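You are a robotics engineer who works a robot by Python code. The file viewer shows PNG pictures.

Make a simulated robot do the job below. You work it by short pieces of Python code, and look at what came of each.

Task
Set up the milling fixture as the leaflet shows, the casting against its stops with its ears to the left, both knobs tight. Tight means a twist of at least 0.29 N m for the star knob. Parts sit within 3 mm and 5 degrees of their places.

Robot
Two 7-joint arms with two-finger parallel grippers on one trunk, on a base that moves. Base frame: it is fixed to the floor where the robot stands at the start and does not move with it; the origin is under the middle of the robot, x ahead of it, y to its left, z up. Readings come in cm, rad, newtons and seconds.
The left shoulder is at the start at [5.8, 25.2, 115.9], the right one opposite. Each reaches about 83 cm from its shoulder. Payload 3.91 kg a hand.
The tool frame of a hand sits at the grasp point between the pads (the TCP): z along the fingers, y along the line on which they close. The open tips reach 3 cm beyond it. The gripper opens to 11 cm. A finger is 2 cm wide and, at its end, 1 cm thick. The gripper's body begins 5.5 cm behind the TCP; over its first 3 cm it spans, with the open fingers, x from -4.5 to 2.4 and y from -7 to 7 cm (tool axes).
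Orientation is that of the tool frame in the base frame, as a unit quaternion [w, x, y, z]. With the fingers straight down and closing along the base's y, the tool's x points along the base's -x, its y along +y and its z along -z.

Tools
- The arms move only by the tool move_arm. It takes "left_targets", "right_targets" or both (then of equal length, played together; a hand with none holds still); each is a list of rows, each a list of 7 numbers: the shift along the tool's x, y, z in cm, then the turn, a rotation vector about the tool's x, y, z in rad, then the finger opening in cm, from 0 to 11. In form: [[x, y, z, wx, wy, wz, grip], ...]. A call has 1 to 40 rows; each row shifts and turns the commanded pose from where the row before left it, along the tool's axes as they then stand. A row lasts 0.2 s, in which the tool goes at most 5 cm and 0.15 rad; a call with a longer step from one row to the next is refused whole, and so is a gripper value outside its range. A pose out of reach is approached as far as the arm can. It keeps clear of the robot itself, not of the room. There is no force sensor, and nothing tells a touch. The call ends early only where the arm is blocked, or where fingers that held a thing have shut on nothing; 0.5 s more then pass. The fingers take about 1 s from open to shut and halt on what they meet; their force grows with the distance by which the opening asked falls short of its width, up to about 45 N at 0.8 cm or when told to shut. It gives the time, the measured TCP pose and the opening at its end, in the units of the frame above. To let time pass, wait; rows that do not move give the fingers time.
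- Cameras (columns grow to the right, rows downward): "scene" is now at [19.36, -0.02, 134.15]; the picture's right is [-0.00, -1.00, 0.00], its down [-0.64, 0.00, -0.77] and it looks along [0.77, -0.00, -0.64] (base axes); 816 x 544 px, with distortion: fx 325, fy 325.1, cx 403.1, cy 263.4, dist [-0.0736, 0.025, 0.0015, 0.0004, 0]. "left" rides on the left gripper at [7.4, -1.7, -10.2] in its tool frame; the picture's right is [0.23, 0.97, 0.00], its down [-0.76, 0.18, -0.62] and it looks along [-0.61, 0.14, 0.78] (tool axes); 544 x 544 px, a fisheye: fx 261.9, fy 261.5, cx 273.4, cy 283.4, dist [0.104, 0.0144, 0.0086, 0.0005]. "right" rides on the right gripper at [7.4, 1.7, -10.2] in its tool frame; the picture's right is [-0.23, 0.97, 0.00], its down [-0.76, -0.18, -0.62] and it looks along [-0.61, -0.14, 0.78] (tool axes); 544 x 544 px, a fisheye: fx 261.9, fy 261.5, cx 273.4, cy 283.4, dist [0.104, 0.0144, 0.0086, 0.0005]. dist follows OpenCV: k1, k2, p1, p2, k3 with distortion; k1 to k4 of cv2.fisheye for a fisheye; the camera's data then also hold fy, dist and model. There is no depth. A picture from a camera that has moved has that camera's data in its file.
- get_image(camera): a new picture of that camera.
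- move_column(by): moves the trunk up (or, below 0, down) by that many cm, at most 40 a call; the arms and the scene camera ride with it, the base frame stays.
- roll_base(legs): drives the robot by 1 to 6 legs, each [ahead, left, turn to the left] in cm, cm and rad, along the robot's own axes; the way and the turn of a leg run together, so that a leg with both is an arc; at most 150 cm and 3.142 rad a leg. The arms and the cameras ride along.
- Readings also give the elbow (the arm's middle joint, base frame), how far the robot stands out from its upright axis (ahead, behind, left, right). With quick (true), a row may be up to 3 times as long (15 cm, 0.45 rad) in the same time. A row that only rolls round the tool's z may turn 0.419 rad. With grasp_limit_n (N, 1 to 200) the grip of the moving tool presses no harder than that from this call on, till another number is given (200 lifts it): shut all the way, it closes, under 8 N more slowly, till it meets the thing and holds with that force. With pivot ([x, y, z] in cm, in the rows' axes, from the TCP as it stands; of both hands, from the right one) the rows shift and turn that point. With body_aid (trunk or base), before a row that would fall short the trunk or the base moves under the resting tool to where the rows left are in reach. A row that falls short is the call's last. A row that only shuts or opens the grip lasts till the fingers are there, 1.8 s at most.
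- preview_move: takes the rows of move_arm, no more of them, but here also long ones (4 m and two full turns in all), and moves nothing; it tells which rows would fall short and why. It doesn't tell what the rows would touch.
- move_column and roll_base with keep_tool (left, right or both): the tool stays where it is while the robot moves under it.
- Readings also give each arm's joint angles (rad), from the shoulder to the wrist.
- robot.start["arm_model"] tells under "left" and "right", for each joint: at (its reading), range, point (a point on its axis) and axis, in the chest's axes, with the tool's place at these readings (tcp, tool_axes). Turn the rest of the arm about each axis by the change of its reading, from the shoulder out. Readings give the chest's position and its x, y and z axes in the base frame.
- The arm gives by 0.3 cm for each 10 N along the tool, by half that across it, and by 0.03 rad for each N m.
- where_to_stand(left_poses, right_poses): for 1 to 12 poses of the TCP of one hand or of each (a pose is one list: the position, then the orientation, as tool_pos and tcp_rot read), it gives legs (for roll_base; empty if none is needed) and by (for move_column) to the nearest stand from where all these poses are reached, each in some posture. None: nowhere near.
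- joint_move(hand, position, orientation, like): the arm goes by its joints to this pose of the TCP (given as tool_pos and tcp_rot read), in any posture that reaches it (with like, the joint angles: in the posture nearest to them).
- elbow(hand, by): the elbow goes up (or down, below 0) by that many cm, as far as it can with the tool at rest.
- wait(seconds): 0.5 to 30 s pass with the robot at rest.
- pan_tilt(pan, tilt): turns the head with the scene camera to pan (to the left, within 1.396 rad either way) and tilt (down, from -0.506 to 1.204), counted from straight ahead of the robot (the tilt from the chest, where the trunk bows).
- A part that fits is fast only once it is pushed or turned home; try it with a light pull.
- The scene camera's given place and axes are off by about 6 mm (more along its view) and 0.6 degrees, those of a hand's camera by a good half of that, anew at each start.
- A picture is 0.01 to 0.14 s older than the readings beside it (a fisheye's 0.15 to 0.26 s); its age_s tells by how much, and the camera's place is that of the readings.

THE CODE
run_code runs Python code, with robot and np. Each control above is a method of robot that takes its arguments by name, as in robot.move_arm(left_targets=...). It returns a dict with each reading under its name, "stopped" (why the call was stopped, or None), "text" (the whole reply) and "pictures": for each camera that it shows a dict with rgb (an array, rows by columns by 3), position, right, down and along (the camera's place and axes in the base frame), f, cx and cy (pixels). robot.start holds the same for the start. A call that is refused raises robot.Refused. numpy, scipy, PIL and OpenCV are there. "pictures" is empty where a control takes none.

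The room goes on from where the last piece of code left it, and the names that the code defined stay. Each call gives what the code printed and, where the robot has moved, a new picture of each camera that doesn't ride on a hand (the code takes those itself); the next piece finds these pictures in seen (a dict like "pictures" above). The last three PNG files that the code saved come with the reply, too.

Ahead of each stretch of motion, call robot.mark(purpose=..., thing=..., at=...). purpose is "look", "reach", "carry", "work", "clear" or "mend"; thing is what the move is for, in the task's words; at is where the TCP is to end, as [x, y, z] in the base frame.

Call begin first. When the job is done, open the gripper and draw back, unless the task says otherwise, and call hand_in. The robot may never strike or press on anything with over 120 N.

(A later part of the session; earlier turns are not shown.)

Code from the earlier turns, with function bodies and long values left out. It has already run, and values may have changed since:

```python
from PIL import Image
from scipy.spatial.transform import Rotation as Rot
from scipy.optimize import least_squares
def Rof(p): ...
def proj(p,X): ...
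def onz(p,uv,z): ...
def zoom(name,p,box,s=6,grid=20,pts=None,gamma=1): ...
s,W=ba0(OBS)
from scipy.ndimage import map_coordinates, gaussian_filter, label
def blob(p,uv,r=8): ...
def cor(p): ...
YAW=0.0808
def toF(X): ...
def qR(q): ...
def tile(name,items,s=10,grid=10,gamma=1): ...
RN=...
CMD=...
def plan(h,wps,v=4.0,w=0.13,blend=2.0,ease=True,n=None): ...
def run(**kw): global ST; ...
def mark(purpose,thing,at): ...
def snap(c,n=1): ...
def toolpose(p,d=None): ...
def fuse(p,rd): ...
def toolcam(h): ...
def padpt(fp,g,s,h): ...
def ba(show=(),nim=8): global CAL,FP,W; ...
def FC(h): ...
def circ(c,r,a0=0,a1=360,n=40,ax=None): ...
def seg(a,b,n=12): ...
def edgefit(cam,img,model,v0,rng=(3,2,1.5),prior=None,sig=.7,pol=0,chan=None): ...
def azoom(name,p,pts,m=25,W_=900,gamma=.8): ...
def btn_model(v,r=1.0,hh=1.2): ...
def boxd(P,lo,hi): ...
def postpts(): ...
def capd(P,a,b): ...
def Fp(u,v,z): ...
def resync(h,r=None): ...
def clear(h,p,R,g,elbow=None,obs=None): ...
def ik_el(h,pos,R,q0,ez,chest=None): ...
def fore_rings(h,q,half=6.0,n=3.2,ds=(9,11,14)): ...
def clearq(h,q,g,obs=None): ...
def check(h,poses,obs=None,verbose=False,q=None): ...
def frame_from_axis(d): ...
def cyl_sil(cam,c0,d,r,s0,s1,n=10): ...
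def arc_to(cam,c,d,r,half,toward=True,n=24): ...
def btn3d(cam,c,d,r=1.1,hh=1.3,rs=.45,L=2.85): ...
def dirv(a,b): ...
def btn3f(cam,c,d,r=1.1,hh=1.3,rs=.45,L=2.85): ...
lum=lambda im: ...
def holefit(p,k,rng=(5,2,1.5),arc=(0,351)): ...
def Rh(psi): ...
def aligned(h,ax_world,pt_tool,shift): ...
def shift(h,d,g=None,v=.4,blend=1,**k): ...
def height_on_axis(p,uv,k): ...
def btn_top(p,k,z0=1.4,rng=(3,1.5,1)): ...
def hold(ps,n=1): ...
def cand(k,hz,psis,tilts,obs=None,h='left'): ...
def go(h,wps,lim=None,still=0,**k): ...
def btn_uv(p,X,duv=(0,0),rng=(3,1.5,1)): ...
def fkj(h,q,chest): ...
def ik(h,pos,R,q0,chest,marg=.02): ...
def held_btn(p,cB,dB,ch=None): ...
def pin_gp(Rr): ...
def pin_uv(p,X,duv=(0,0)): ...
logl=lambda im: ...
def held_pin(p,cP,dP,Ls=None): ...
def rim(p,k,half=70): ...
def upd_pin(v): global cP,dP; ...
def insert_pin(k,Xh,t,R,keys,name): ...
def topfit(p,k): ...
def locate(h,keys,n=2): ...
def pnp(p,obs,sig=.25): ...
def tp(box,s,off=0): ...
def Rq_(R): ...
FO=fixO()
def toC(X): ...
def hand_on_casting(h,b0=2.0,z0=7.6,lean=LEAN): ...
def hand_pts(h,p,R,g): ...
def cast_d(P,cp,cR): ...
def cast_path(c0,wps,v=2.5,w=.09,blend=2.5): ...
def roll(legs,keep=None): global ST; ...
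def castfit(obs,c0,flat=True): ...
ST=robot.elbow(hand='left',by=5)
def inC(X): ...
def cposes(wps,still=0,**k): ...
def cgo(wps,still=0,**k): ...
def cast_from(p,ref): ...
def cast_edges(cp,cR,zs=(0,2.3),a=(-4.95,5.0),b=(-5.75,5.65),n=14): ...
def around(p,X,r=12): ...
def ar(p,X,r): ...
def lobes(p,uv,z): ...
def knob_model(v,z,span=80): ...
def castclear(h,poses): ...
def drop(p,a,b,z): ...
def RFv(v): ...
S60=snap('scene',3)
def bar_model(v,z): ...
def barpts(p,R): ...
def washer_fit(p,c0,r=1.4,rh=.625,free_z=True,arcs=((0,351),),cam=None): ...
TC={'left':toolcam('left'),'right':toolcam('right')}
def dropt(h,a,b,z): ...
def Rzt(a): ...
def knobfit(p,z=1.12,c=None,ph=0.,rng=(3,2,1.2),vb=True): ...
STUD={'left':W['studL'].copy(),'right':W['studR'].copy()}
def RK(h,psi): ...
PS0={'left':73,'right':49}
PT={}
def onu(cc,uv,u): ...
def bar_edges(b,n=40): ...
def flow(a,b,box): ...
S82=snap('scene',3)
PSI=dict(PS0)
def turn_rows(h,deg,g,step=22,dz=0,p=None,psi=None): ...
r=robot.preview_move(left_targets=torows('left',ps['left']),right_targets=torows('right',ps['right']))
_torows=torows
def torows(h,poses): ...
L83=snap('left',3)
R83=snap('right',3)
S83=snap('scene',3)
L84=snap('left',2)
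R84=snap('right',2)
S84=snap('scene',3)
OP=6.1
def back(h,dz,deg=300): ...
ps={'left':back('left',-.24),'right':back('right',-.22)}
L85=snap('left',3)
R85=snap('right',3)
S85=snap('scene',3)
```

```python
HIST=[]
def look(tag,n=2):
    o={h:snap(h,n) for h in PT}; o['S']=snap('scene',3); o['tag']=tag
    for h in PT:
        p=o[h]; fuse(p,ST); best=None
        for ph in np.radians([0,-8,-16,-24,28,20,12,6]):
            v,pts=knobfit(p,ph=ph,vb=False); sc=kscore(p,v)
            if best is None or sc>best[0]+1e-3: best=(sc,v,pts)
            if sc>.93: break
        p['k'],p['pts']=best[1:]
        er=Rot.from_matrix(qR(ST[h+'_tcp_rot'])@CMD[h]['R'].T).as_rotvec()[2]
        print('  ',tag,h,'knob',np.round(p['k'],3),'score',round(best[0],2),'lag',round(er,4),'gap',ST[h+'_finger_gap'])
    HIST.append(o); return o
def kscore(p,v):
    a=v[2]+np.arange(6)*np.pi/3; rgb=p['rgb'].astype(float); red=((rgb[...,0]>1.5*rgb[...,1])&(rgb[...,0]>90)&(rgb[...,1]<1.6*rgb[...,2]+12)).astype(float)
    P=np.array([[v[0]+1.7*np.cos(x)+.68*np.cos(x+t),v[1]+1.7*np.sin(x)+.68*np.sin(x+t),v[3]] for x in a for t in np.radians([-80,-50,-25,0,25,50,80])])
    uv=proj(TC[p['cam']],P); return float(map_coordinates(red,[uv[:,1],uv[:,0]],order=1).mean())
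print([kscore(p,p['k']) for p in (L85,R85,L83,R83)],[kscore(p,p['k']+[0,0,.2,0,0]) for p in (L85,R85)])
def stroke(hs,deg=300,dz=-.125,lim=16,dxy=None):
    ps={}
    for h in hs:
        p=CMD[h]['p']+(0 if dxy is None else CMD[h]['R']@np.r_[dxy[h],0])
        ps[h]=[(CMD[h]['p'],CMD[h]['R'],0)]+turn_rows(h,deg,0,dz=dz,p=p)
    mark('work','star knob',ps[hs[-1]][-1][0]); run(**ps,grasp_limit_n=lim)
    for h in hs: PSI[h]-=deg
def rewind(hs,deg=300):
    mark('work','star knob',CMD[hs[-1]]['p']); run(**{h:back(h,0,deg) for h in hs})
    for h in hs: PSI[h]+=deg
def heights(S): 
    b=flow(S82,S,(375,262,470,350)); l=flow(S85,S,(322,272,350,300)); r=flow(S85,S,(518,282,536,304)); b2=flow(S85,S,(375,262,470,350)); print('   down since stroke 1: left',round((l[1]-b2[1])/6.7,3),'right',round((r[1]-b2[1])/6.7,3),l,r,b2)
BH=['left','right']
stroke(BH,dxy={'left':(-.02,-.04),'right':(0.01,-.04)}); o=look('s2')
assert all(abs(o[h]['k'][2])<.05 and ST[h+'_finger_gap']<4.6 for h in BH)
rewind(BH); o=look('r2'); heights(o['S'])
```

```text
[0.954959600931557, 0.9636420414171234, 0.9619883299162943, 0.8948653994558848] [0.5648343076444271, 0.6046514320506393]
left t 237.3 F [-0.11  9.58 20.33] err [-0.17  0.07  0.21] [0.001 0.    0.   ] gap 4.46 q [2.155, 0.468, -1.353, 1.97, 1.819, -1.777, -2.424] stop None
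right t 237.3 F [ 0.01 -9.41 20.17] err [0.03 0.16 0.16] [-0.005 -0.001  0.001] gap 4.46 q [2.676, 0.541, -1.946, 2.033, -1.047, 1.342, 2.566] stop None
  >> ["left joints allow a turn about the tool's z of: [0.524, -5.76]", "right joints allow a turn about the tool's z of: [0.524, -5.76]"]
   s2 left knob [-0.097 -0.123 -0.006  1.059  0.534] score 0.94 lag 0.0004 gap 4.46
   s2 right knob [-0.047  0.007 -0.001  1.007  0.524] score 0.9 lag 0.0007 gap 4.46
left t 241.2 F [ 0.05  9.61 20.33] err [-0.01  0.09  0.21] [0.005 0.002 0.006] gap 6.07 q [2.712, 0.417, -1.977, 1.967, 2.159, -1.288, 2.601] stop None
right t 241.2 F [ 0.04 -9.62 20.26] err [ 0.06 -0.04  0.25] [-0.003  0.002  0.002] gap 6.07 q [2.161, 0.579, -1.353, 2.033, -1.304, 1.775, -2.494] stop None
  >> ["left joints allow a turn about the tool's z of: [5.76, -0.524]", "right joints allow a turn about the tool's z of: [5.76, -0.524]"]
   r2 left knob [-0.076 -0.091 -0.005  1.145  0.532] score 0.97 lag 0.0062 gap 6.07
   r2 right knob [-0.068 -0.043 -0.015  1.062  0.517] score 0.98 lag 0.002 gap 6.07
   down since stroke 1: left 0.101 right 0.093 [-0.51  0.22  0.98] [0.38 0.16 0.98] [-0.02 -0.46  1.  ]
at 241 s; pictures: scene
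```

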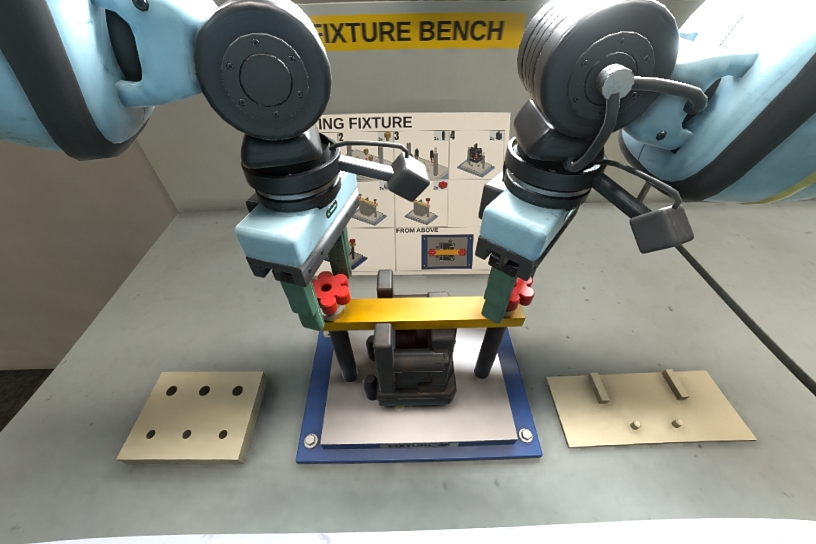

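```python
for i in (3,4):
    stroke(BH); o=look('s%d'%i)
    assert all(abs(o[h]['k'][2])<.03 and ST[h+'_finger_gap']<4.56 for h in BH)
    rewind(BH); o=look('r%d'%i); heights(o['S'])
zoom('b.png',o['S'],(280,230,560,350),6,10)
tile('a.png',[(HIST[-2]['left'],(484,50,544,140)),(HIST[-4]['left'],(484,50,544,140)),(L83,(484,50,544,140))],8,10,.6)
```

```text
left t 246.3 F [ 0.12  9.49 20.25] err [ 0.06 -0.02  0.26] [ 0.003  0.006 -0.001] gap 4.47 q [2.166, 0.469, -1.365, 1.969, 1.826, -1.77, -2.428] stop None
right t 246.3 F [ 0.13 -9.62 20.13] err [ 0.15 -0.05  0.24] [-0.01  -0.003 -0.008] gap 4.48 q [2.667, 0.543, -1.936, 2.033, -1.054, 1.351, 2.578] stop None
  >> ["left joints allow a turn about the tool's z of: [0.524, -5.76]", "right joints allow a turn about the tool's z of: [0.524, -5.76]"]
   s3 left knob [-0.052 -0.113  0.002  1.144  0.529] score 0.94 lag -0.0015 gap 4.47
   s3 right knob [-0.046  0.01   0.001  1.022  0.524] score 0.87 lag -0.0082 gap 4.48
left t 250.1 F [ 0.1   9.46 20.2 ] err [ 0.04 -0.05  0.21] [0.001 0.004 0.008] gap 6.05 q [2.693, 0.422, -1.962, 1.969, 2.147, -1.297, 2.609] stop None
right t 250.1 F [ 0.13 -9.58 20.17] err [ 0.15 -0.01  0.28] [-0.003  0.002  0.008] gap 6.08 q [2.152, 0.576, -1.349, 2.032, -1.311, 1.778, -2.501] stop None
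  >> ["left joints allow a turn about the tool's z of: [5.76, -0.524]", "right joints allow a turn about the tool's z of: [5.76, -0.524]"]
   r3 left knob [-0.078 -0.097 -0.017  1.168  0.527] score 0.96 lag 0.0077 gap 6.05
   r3 right knob [-0.061 -0.033 -0.025  1.131  0.518] score 0.98 lag 0.0083 gap 6.08
   down since stroke 1: left 0.228 right 0.242 [0.01 1.2  0.98] [-0.19  1.29  0.99] [-0.02 -0.33  1.  ]
left t 255.2 F [ 0.05  9.5  20.19] err [-0.01 -0.02  0.32] [-0.001  0.001  0.005] gap 4.46 q [2.154, 0.469, -1.353, 1.974, 1.817, -1.775, -2.417] stop None
right t 255.2 F [ 0.15 -9.68 20.08] err [ 0.17 -0.1   0.32] [-0.007 -0.     0.001] gap 4.45 q [2.656, 0.548, -1.927, 2.037, -1.061, 1.353, 2.576] stop None
  >> ["left joints allow a turn about the tool's z of: [0.524, -5.76]", "right joints allow a turn about the tool's z of: [0.524, -5.76]"]
   s4 left knob [-0.042 -0.115  0.002  1.081  0.527] score 0.95 lag 0.0049 gap 4.46
   s4 right knob [-0.049  0.005  0.004  1.068  0.523] score 0.87 lag 0.0007 gap 4.45
left t 259.1 F [ 0.    9.46 20.22] err [-0.06 -0.05  0.35] [0.004 0.006 0.009] gap 6.05 q [2.69, 0.424, -1.958, 1.969, 2.143, -1.3, 2.616] stop None
right t 259.1 F [ 0.03 -9.36 19.98] err [0.05 0.21 0.22] [-0.002 -0.004  0.011] gap 6.07 q [2.154, 0.578, -1.351, 2.039, -1.314, 1.775, -2.499] stop None
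  >> ["left joints allow a turn about the tool's z of: [5.76, -0.524]", "right joints allow a turn about the tool's z of: [5.76, -0.524]"]
   r4 left knob [-0.12  -0.127 -0.002  1.193  0.533] score 0.97 lag 0.009 gap 6.05
   r4 right knob [-0.07  -0.034 -0.011  1.069  0.519] score 0.99 lag 0.0109 gap 6.07
   down since stroke 1: left 0.327 right 0.345 [-0.08  1.74  0.98] [-0.21  1.86  0.99] [ 0.05 -0.45  1.  ]
at 259 s; pictures: scene, b.png, a.png
```

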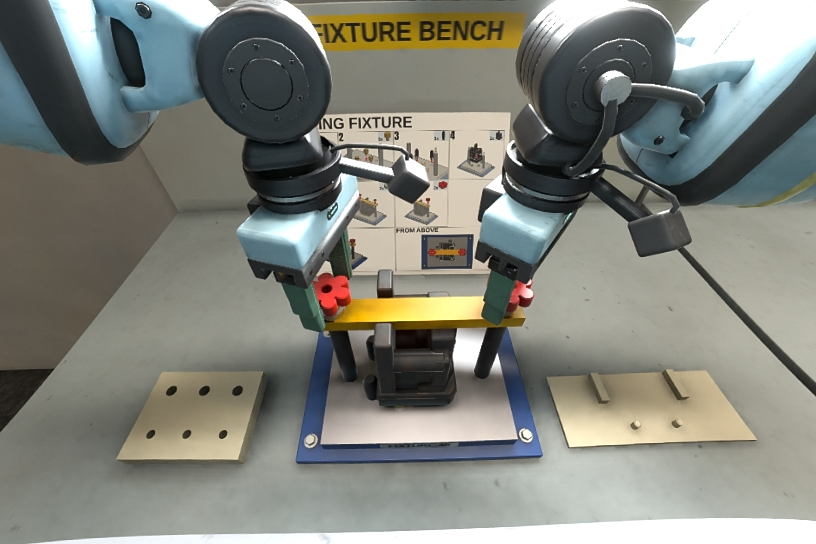

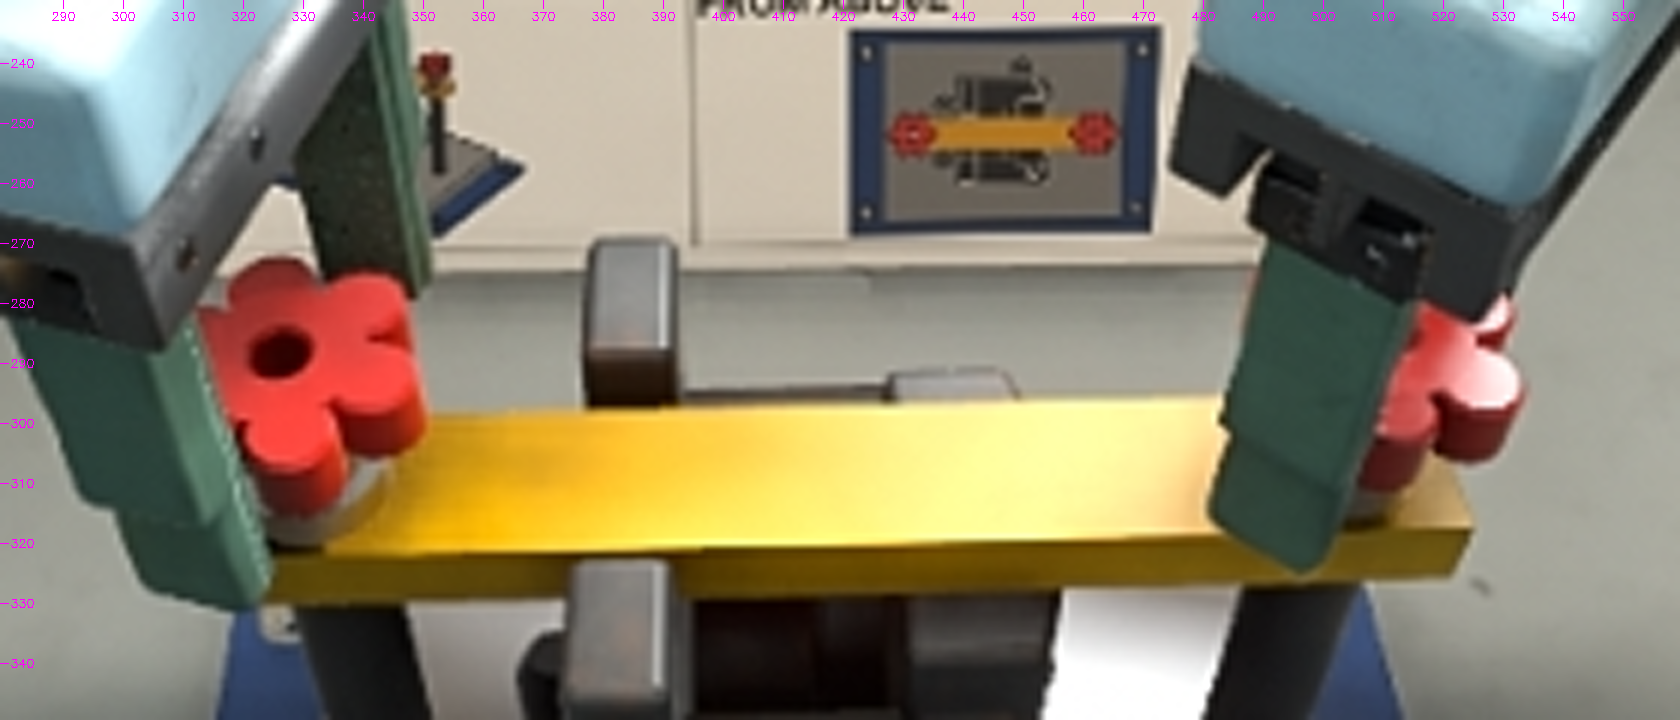

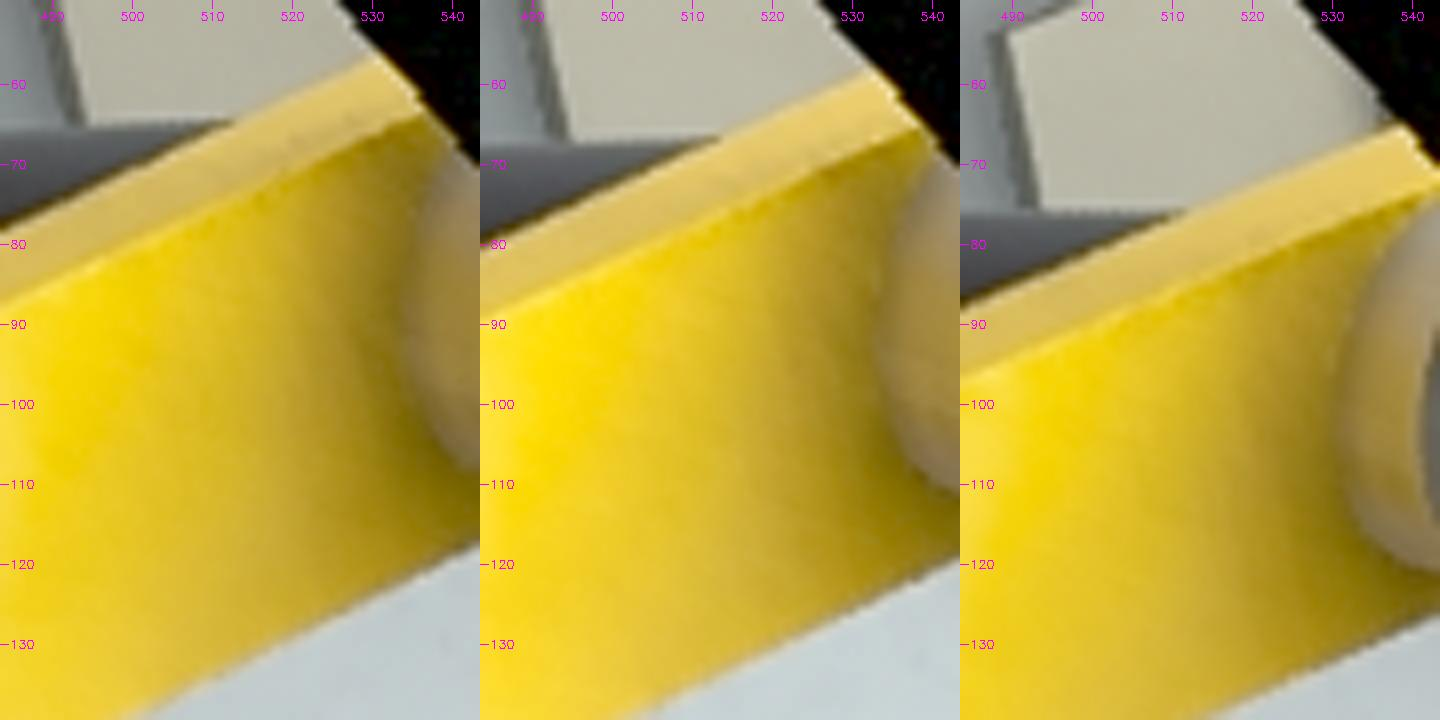

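```python
def piece(hs,deg,lim=16,step=17):
    ps={}
    for h in hs:
        n=int(np.ceil(deg/step)); w=np.r_[.4,np.ones(n-1),.6]; a=np.cumsum(w)/w.sum()*deg
        ps[h]=([(CMD[h]['p'],CMD[h]['R'],0)] if CMD[h]['g']>0 else [])+[(CMD[h]['p']-[0,0,.15*deg/360],RK(h,PSI[h]-x),0) for x in a]
    mark('work','star knob',ps[hs[-1]][-1][0])
    for h in hs: PSI[h]-=deg
    run(**ps,grasp_limit_n=lim)
def resists(o,h): return abs(o[h]['k'][2])>.018 or ST[h+'_finger_gap']>4.53
for i in range(3):
    piece(BH,100,step=20); o=look('s5.%d'%i)
    if any(resists(o,h) for h in BH): print('RESISTS',PSI); break
tile('a.png',[(o[h],(190,185,350,325),o[h]['pts']) for h in BH],5,10,.8)
```

```text
left t 262.2 F [-0.08  9.52 20.07] err [-0.14  0.    0.25] [ 0.003 -0.     0.002] gap 4.47 q [2.471, 0.478, -1.71, 1.974, 1.99, -1.491, 0.972] stop None
right t 262.2 F [-0.06 -9.42 20.02] err [-0.04  0.15  0.3 ] [-0.01   0.001  0.001] gap 4.5 q [2.292, 0.59, -1.511, 2.033, -1.251, 1.66, -0.778] stop None
  >> ["left joints allow a turn about the tool's z of: [4.014, -2.269]", "right joints allow a turn about the tool's z of: [4.014, -2.269]"]
   s5.0 left knob [-0.149 -0.126  0.     1.18   0.525] score 0.62 lag 0.0019 gap 4.47
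   s5.0 right knob [-0.101  0.005  0.004  1.13   0.506] score 0.98 lag 0.0011 gap 4.5
left t 263.8 F [ 0.11  9.53 20.05] err [0.05 0.02 0.27] [0.    0.001 0.005] gap 4.47 q [2.288, 0.487, -1.506, 1.974, 1.887, -1.651, -0.712] stop None
right t 263.8 F [ 0.17 -9.47 19.97] err [0.19 0.11 0.29] [-0.005  0.001 -0.003] gap 4.5 q [2.44, 0.59, -1.682, 2.033, -1.182, 1.531, 0.918] stop None
  >> ["left joints allow a turn about the tool's z of: [2.269, -4.014]", "right joints allow a turn about the tool's z of: [2.269, -4.014]"]
   s5.1 left knob [-0.14  -0.11  -0.007  1.171  0.517] score 0.82 lag 0.0047 gap 4.47
   s5.1 right knob [-0.01   0.029 -0.002  0.99   0.525] score 0.92 lag -0.0029 gap 4.5
left t 266.1 F [ 0.05  9.37 19.95] err [-0.01 -0.14  0.21] [0.001 0.    0.016] gap 4.47 q [2.166, 0.471, -1.37, 1.974, 1.822, -1.761, -2.41] stop None
right t 266.1 F [ 0.13 -9.55 19.81] err [0.15 0.02 0.17] [-0.007 -0.005  0.011] gap 4.51 q [2.644, 0.55, -1.915, 2.039, -1.073, 1.361, 2.576] stop None
  >> ["left joints allow a turn about the tool's z of: [0.524, -5.76]", "right joints allow a turn about the tool's z of: [0.524, -5.76]"]
   s5.2 left knob [-0.087 -0.117 -0.011  1.119  0.537] score 0.93 lag 0.0156 gap 4.47
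   s5.2 right knob [-0.018  0.007 -0.01   1.037  0.523] score 0.86 lag 0.0106 gap 4.51
at 266 s; pictures: scene, a.png
```

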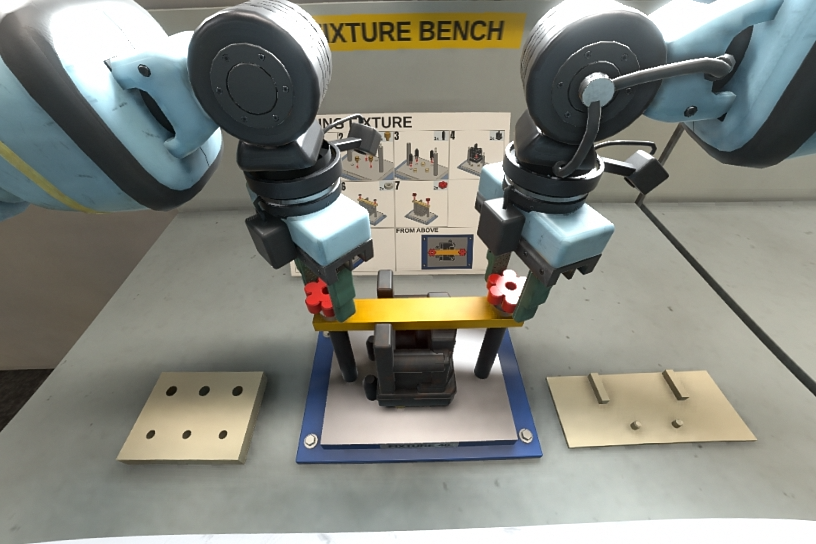

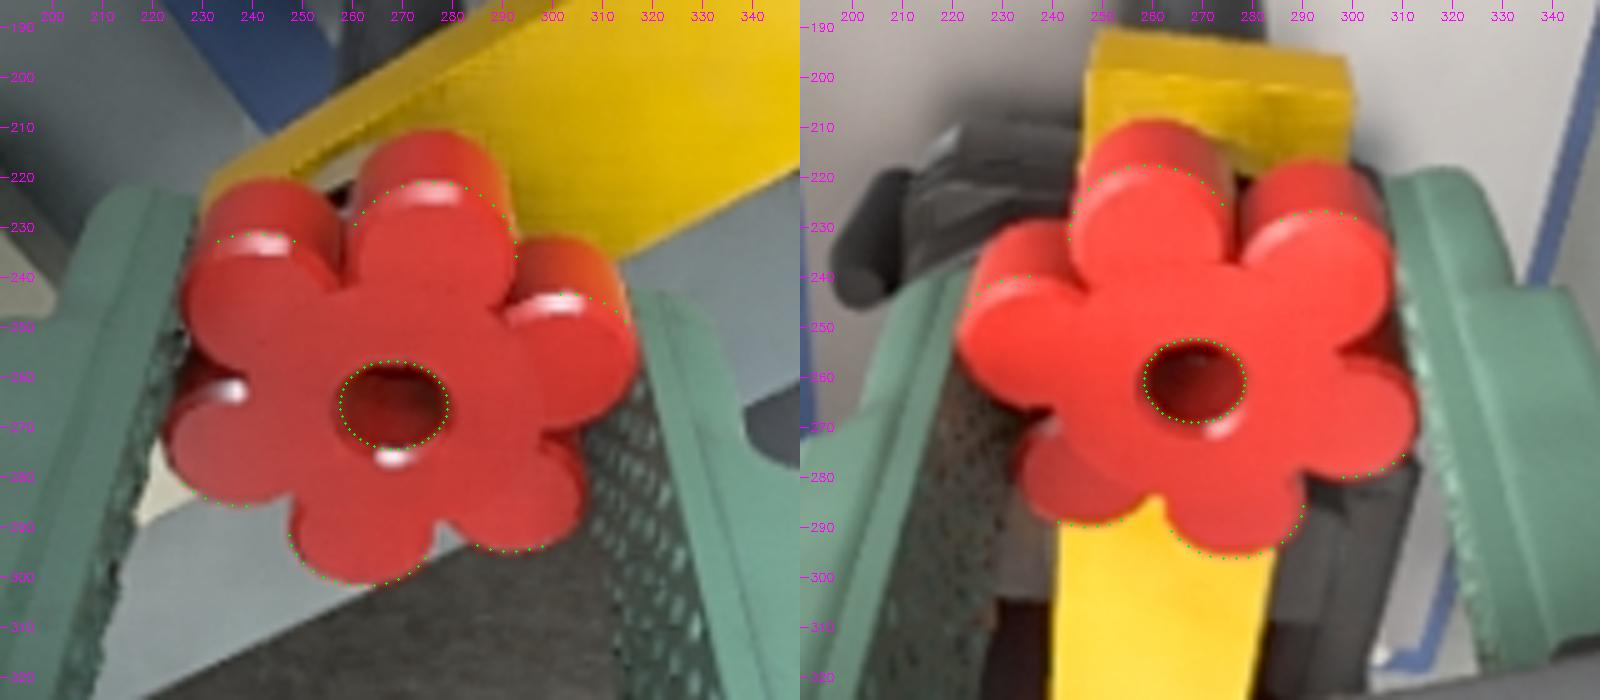

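```python
def rect(a,b,c,d,n=30):
    P=[W[k] for k in (a,b,c,d)]; return [seg(P[i]+.08*(P[(i+1)%4]-P[i]),P[i]+.92*(P[(i+1)%4]-P[i]),n) for i in range(4)]
def rel_pose(pa,pb,boxes):
    "motion of the hand camera from picture a to b, from patches on known planes (z in F)"
    ca=cor(pa); X=[];U=[]
    for k in boxes:
        Xw=W[k] if isinstance(k,str) else k; u=proj(ca,Xw)[0]; x,y=np.round(u).astype(int)
        if not(24<x<520 and 24<y<330): continue
        try: f=flow(pa,pb,(x-9,y-9,x+10,y+10))
        except Exception: continue
        if f[2]>.93: X.append(Xw);U.append(u+f[:2])
    X=np.array(X);U=np.array(U); t,R=toolpose(pa); dz_=pb['cmd'][pa['cam']]['p']-pa['cmd'][pa['cam']]['p']
    def f(d):
        Q=Rot.from_rotvec(d[3:]).as_matrix(); return np.r_[((proj(ca,(X-t-d[:3])@Q+t)-U)/.15).ravel(),(d[:3]-dz_)/.04,d[3:5]/.003]
    s=least_squares(f,np.zeros(6),loss='soft_l1'); return np.round(s.x,4),len(X),np.round(np.abs(s.fun[:-5]).max()*.15,2)
H={o['tag']:o for o in HIST}
LM={'left':['pBL','bBL','kBR','kBL',W['HC']+[0,0,4.5],W['HB']+[0,0,4.5],Fp(6.15,5.15,3.75)],'right':['pBR','pFR','bBR','bFR','tFL','tBL']}
for h in BH:
    for t_ in ('s2','s3','s5.2'): print(h,t_,rel_pose(H['s4'][h],H[t_][h],LM[h]))
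```

```text
left s2 (array([ 0.013, -0.005,  0.24 , -0.002, -0.001, -0.013]), 7, np.float64(0.38))
left s3 (array([-0.002,  0.008,  0.169,  0.003,  0.003,  0.009]), 6, np.float64(0.15))
left s5.2 (array([ 0.011, -0.02 , -0.106,  0.001,  0.001,  0.002]), 7, np.float64(0.15))
right s2 (array([-0.01 , -0.029,  0.232, -0.001,  0.001, -0.012]), 6, np.float64(0.18))
right s3 (array([ 0.   , -0.033,  0.118, -0.002, -0.   ,  0.021]), 6, np.float64(0.27))
right s5.2 (array([ 0.001, -0.011, -0.124, -0.002, -0.001, -0.003]), 6, np.float64(0.16))
at 266 s; pictures: none, as the robot has not moved
```

```python
def restlag(h):
    r=robot.get_image(camera=h); p=r['pictures'][h]; p['cam']=h; R=Rof(p)@RN[h].T
    return round(Rot.from_matrix(R@CMD[h]['R'].T).as_rotvec()[2],4),r
for h in BH:
    l,r=restlag(h); print(h,l,[k for k in r if k!='pictures'])
print(r['text'])
o=look('s5.rest')
for h in BH:
    print(h,rel_pose(H['s5.2'][h],o[h],LM[h]),rel_pose(L84 if h=='left' else R84,o[h],LM[h]))
    print([ (x['tag'],round(Rot.from_matrix(Rof(x[h])@RN[h].T@x[h]['cmd'][h]['R'].T).as_rotvec()[2],4)) for x in HIST])
```

```text
left 0.0146 ['stopped', 'text', 'taken']
right 0.0119 ['stopped', 'text', 'taken']
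taken
   s5.rest left knob [-0.087 -0.116 -0.012  1.12   0.537] score 0.93 lag 0.0156 gap 4.47
   s5.rest right knob [-0.02   0.007 -0.01   1.04   0.523] score 0.87 lag 0.0106 gap 4.51
left (array([-0.005,  0.003,  0.006, -0.   , -0.   ,  0.   ]), 7, np.float64(0.14)) (array([ 0.03 , -0.02 , -0.492,  0.002,  0.002,  0.01 ]), 7, np.float64(0.25))
[('s2', np.float64(-0.0023)), ('r2', np.float64(0.0075)), ('s3', np.float64(-0.001)), ('r3', np.float64(0.0056)), ('s4', np.float64(0.0055)), ('r4', np.float64(0.0095)), ('s5.0', np.float64(-0.0005)), ('s5.1', np.float64(0.0039)), ('s5.2', np.float64(0.0146)), ('s5.rest', np.float64(0.0146))]
right (array([ 0.   , -0.002,  0.001,  0.   , -0.   , -0.   ]), 6, np.float64(0.04)) (array([ 0.051,  0.006, -0.472,  0.001, -0.002,  0.01 ]), 6, np.float64(0.15))
[('s2', np.float64(0.0022)), ('r2', np.float64(0.0036)), ('s3', np.float64(-0.0045)), ('r3', np.float64(0.0097)), ('s4', np.float64(0.0008)), ('r4', np.float64(0.0121)), ('s5.0', np.float64(-0.0033)), ('s5.1', np.float64(-0.0011)), ('s5.2', np.float64(0.0119)), ('s5.rest', np.float64(0.0119))]
at 266 s; pictures: none, as the robot has not moved
```

```python
piece(BH,15,step=6); o=look('s5.3')
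tile('a.png',[(o[h],(190,185,350,325),o[h]['pts']) for h in BH],5,10,.8)
```

```text
left t 267.6 F [ 0.    9.41 19.94] err [-0.06 -0.1   0.21] [0.001 0.    0.025] gap 4.48 q [2.142, 0.468, -1.344, 1.976, 1.81, -1.784, -2.658] stop None
right t 267.6 F [ 0.12 -9.53 19.8 ] err [0.15 0.04 0.17] [-0.004 -0.003  0.024] gap 4.5 q [2.681, 0.538, -1.958, 2.039, -1.049, 1.326, 2.808] stop None
  >> ["left joints allow a turn about the tool's z of: [0.349, -6.109]", "right joints allow a turn about the tool's z of: [0.349, -5.934]"]
   s5.3 left knob [-0.036 -0.119 -0.036  1.123  0.534] score 0.94 lag 0.0248 gap 4.48
   s5.3 right knob [-0.011 -0.004 -0.027  1.047  0.512] score 0.84 lag 0.0235 gap 4.5
at 268 s; pictures: scene, a.png
```

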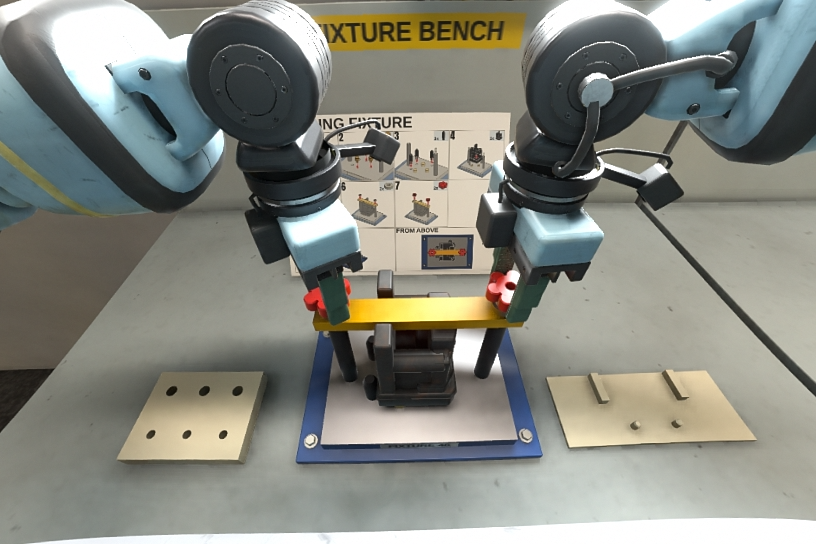

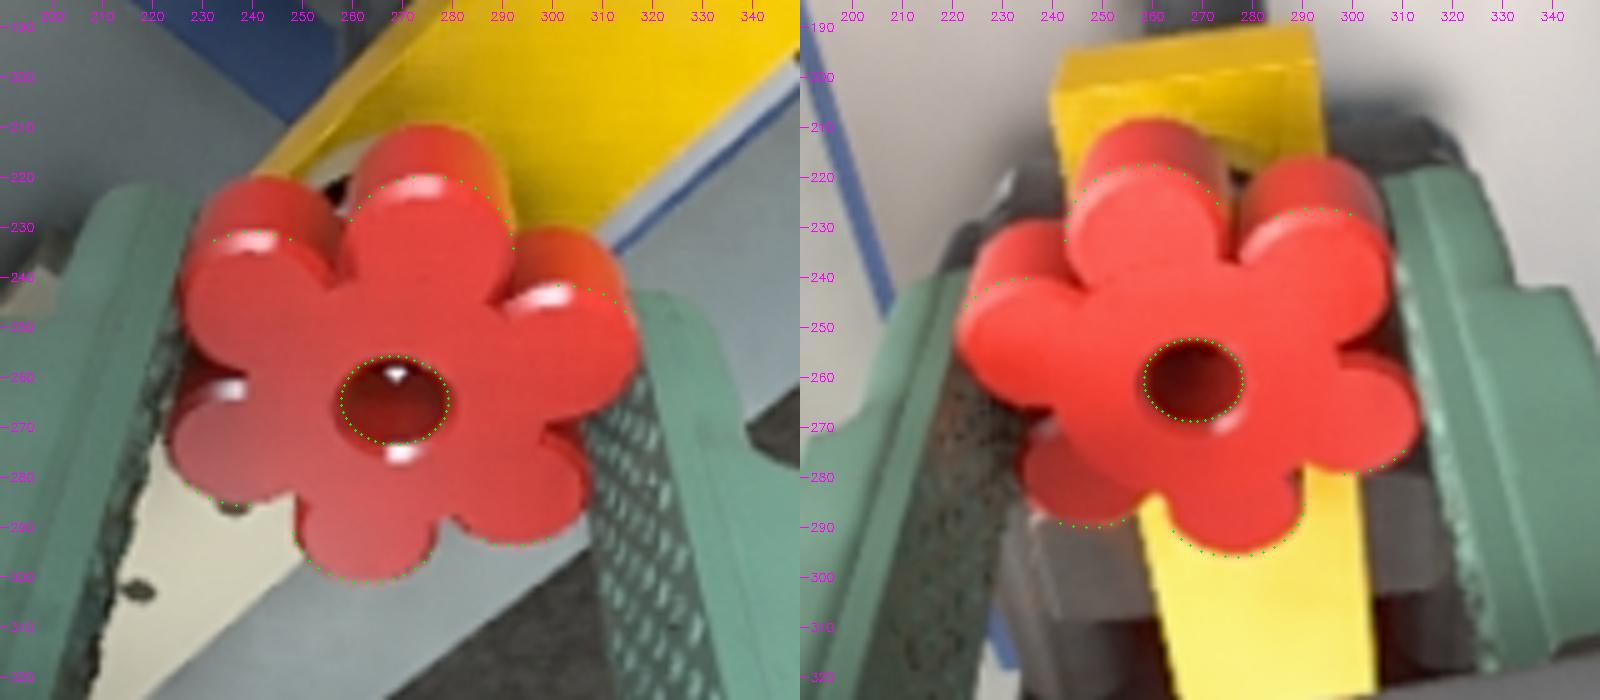

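```python
piece(BH,10,step=4); o=look('s5.4')
print([restlag(h)[0] for h in BH])
tile('a.png',[(o[h],(190,185,350,325),o[h]['pts']) for h in BH],5,10,.8)
```

```text
left t 268.6 F [ 0.01  9.64 20.09] err [-0.05  0.13  0.36] [0.001 0.001 0.033] gap 4.59 q [2.126, 0.464, -1.326, 1.979, 1.799, -1.801, -2.82] stop None
right t 268.6 F [ 0.07 -9.44 19.8 ] err [0.09 0.13 0.17] [-0.006 -0.005  0.03 ] gap 4.6 q [2.7, 0.531, -1.981, 2.039, -1.037, 1.311, 2.962] stop None
  >> ["left joints allow a turn about the tool's z of: [0.175, -6.283]", "right joints allow a turn about the tool's z of: [0.175, -6.109]"]
   s5.4 left knob [-0.365 -0.041 -0.072  1.605  0.646] score 0.99 lag 0.0326 gap 4.59
   s5.4 right knob [ 0.063 -0.013 -0.073  1.038  0.518] score 0.82 lag 0.0296 gap 4.6
[np.float64(0.0304), np.float64(0.0326)]
at 269 s; pictures: scene, a.png
```

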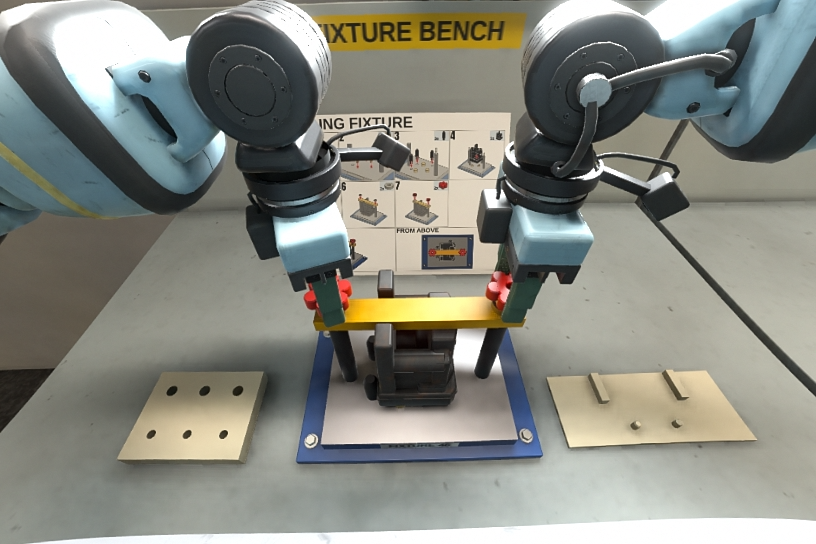

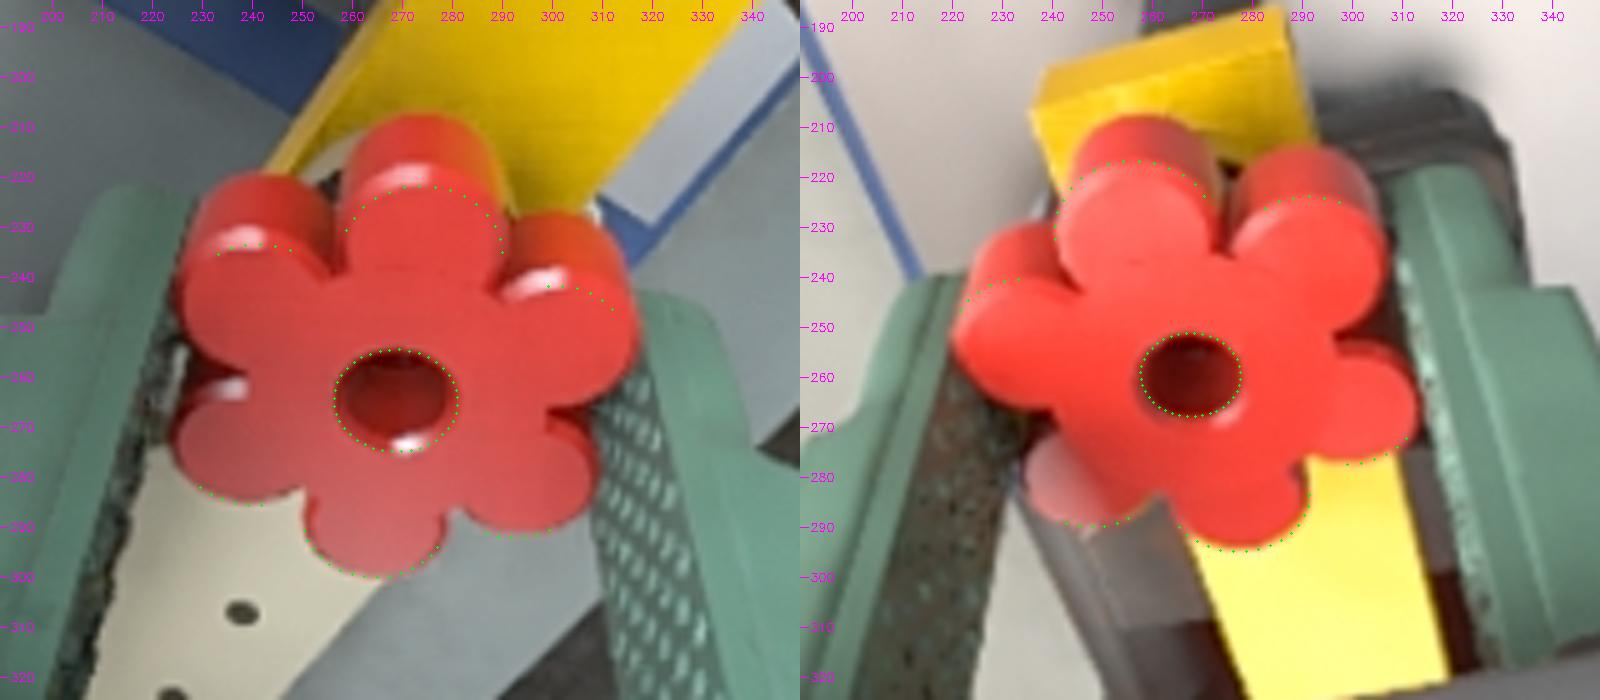

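```python
ps={}
for h,v_,dp in (('left',22,50),('right',-22,25)):
    p0=CMD[h]['p']; g0=CMD[h]['g']; CMD[h]['g']=7
    ps[h]=[(p0,CMD[h]['R'],7)]+plan(h,[(p0+[0,0,5],None,7,2.0),(Fp(0,v_,28),RK(h,PSI[h]+dp),7)],v=3,n=12); CMD[h]['g']=g0
    check(h,ps[h]); print(np.round([toF(x[0]) for x in ps[h][:6]],1).tolist())
r=robot.preview_move(left_targets=torows('left',ps['left']),right_targets=torows('right',ps['right'])); print(r['text'])
assert 'every row is in reach' in r['text']
mark('clear','star knob',ps['right'][-1][0]); run(left=hold(ps['left'],1),right=hold(ps['right'],1))
L90=snap('left',3); R90=snap('right',3); S90=snap('scene',4)
for p in (L90,R90): fuse(p,ST)
zoom('a.png',S90,(280,220,560,470),5,20,gamma=.8)
Image.fromarray(np.hstack([L90['rgb'],R90['rgb']])).resize((1632,816),Image.LANCZOS).save('c.png')
print('plate',flow(S60,S90,(296,425,335,466)),'casting',flow(S60,S90,(378,385,458,412)),'pinA',flow(S60,S90,(358,370,378,404)))
```

```text
13 rows; min clear {'body': 7.2, 'bump': 8.9, 'fing': -1.1, 'cam': 12.1, 'brk': 12.4, 'disc': 9.8, 'wrist': 15.0, 'fore': 14.4} ikerr 0.0 q [ 2.31  0.79 -1.29  1.98  1.99 -1.92 -2.23] elbow [ 49.  42. 125.]
[[0.1, 9.5, 19.7], [0.1, 9.5, 20.2], [0.1, 9.5, 21.5], [0.1, 9.6, 23.3], [0.1, 10.3, 24.6], [0.0, 11.7, 25.3]]
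13 rows; min clear {'body': 7.1, 'bump': 8.8, 'fing': -1.2, 'cam': 12.0, 'brk': 12.3, 'disc': 9.7, 'wrist': 14.9, 'fore': 16.4} ikerr 0.0 q [ 2.82  0.88 -1.92  2.01 -0.99  1.64  2.3 ] elbow [ 50. -55. 133.]
[[-0.0, -9.6, 19.6], [-0.0, -9.6, 19.9], [-0.0, -9.6, 20.7], [-0.0, -9.6, 22.0], [-0.0, -9.7, 23.4], [-0.0, -10.6, 24.5]]
every row is in reach
left t 272.5 F [-0.11 22.11 28.24] err [-0.11  0.11  0.24] [ 0.004 -0.     0.004] gap 6.99 q [2.443, 0.81, -1.447, 1.979, 2.044, -1.843, -2.271] stop None
right t 272.5 F [  0.13 -21.82  28.32] err [0.13 0.18 0.32] [-0.007 -0.     0.008] gap 7.0 q [2.695, 0.895, -1.756, 1.995, -1.028, 1.723, 2.34] stop None
  >> ["left joints allow a turn about the tool's z of: [0.698, -5.411]", "right joints allow a turn about the tool's z of: [0.698, -5.411]"]
plate [ 0.01 -0.04  1.  ] casting [ 0.38 -0.14  1.  ] pinA [ 0.21 -0.07  0.89]
at 273 s; pictures: scene, a.png, c.png
```

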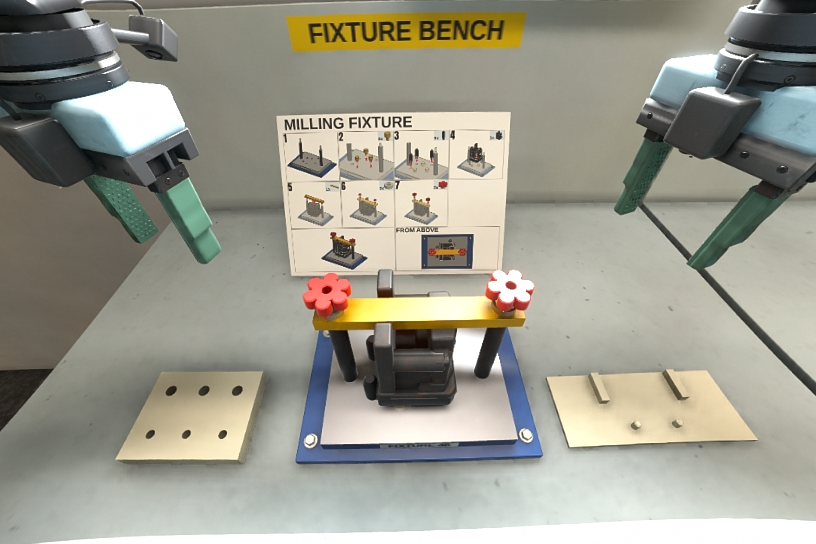

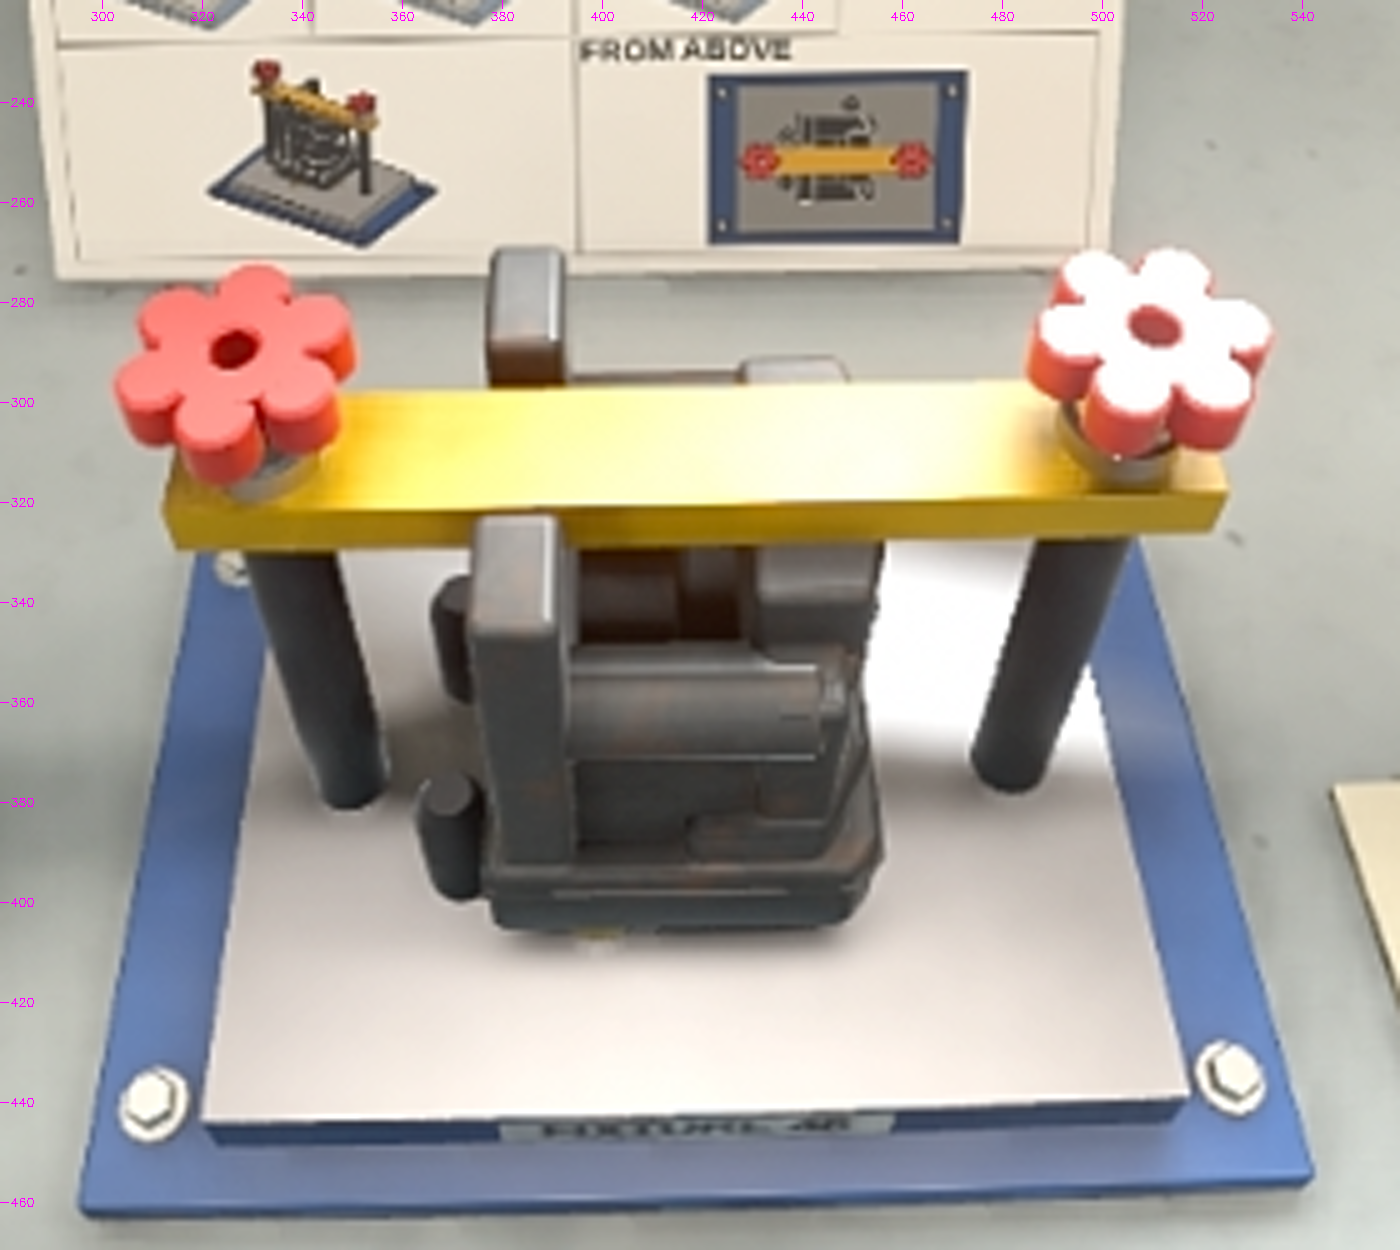

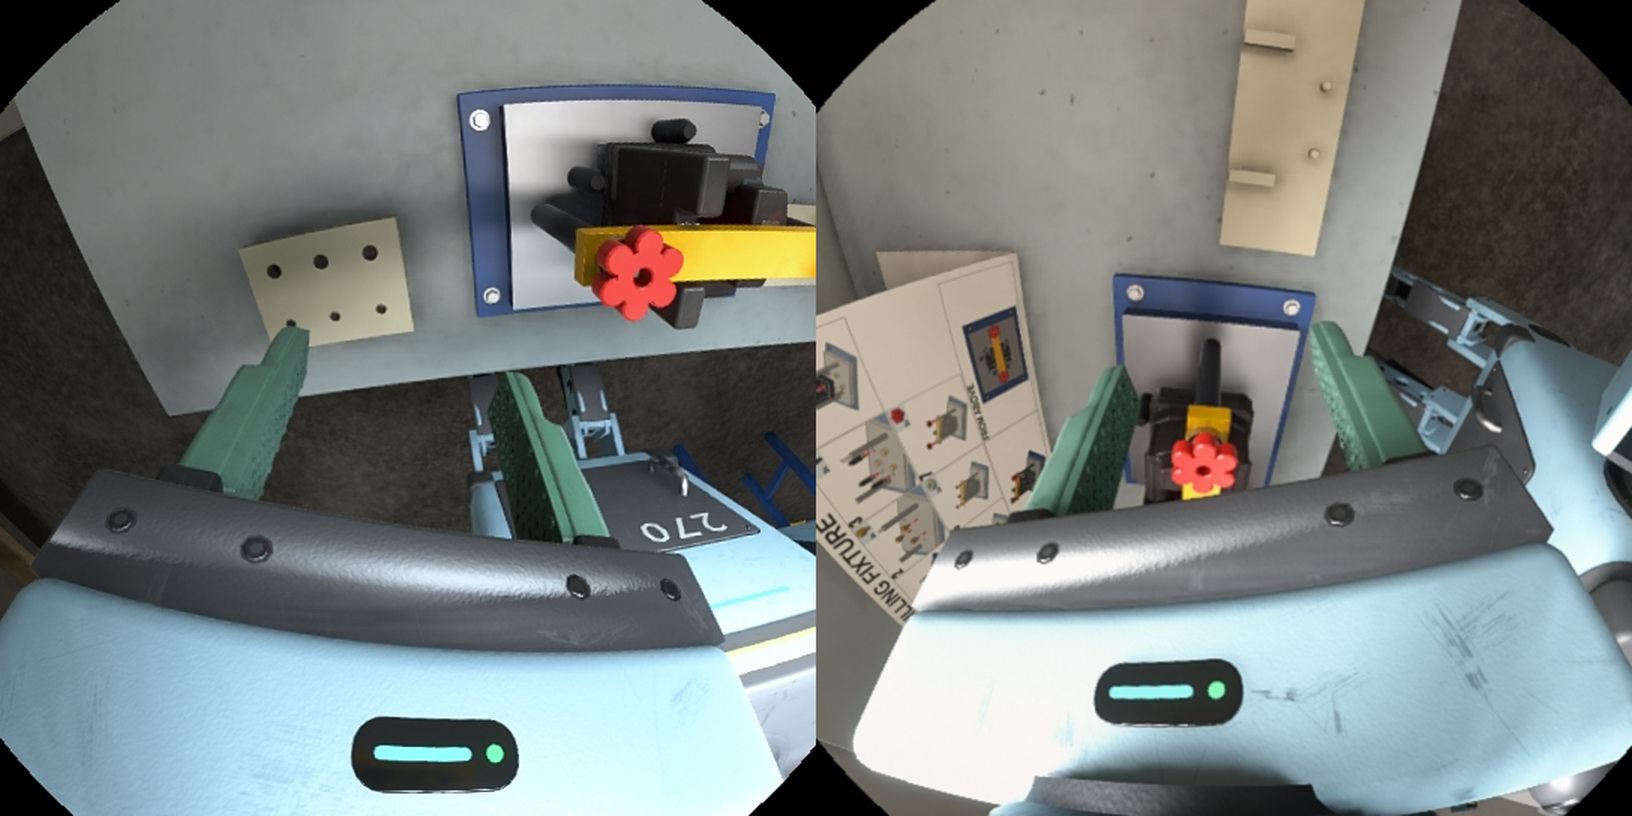

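```python
for h,ph in (('left',54.6),('right',30)):
    c=STUD[h]
    for p in (S90,{'left':L90,'right':R90}[h]):
        cc=cor(p); z=FO[2]+18.9; u=blob(p,proj(cc,[c[0],c[1],z])[0],8 if p is S90 else 10)[0]; X=onz(cc,u,z)[0]
        v,e,pts=edgefit(cc,p['rgb'],lambda v:knob_model([v[0],v[1],v[2],1.7,v[3]],z,60),np.r_[X[:2],YAW+np.radians(ph),.77],rng=(2,1.5,1))
        print(h,p['cam'],'centre',np.round(toF([v[0],v[1],z]),2),'lobe angle',round(np.degrees(v[2]-YAW),1),'expected',ph,round(e,2))
zoom('a.png',L90,(360,60,520,200),7,10,gamma=.5)
print('casting top shift',flow(S60,S90,(376,266,394,292)),flow(S60,S90,(373,332,392,360)))
```

```text
left scene centre [-0.01  9.44 18.9 ] lobe angle 54.9 expected 54.6 0.1
left left centre [ 0.21  9.73 18.9 ] lobe angle 54.9 expected 54.6 0.09
right scene centre [ 0.11 -9.55 18.9 ] lobe angle 31.2 expected 30 0.13
right right centre [ 0.18 -9.48 18.9 ] lobe angle 31.4 expected 30 0.11
casting top shift [ 0.28 -0.03  0.99] [-0.01  0.17  1.  ]
at 273 s; pictures: a.png
```

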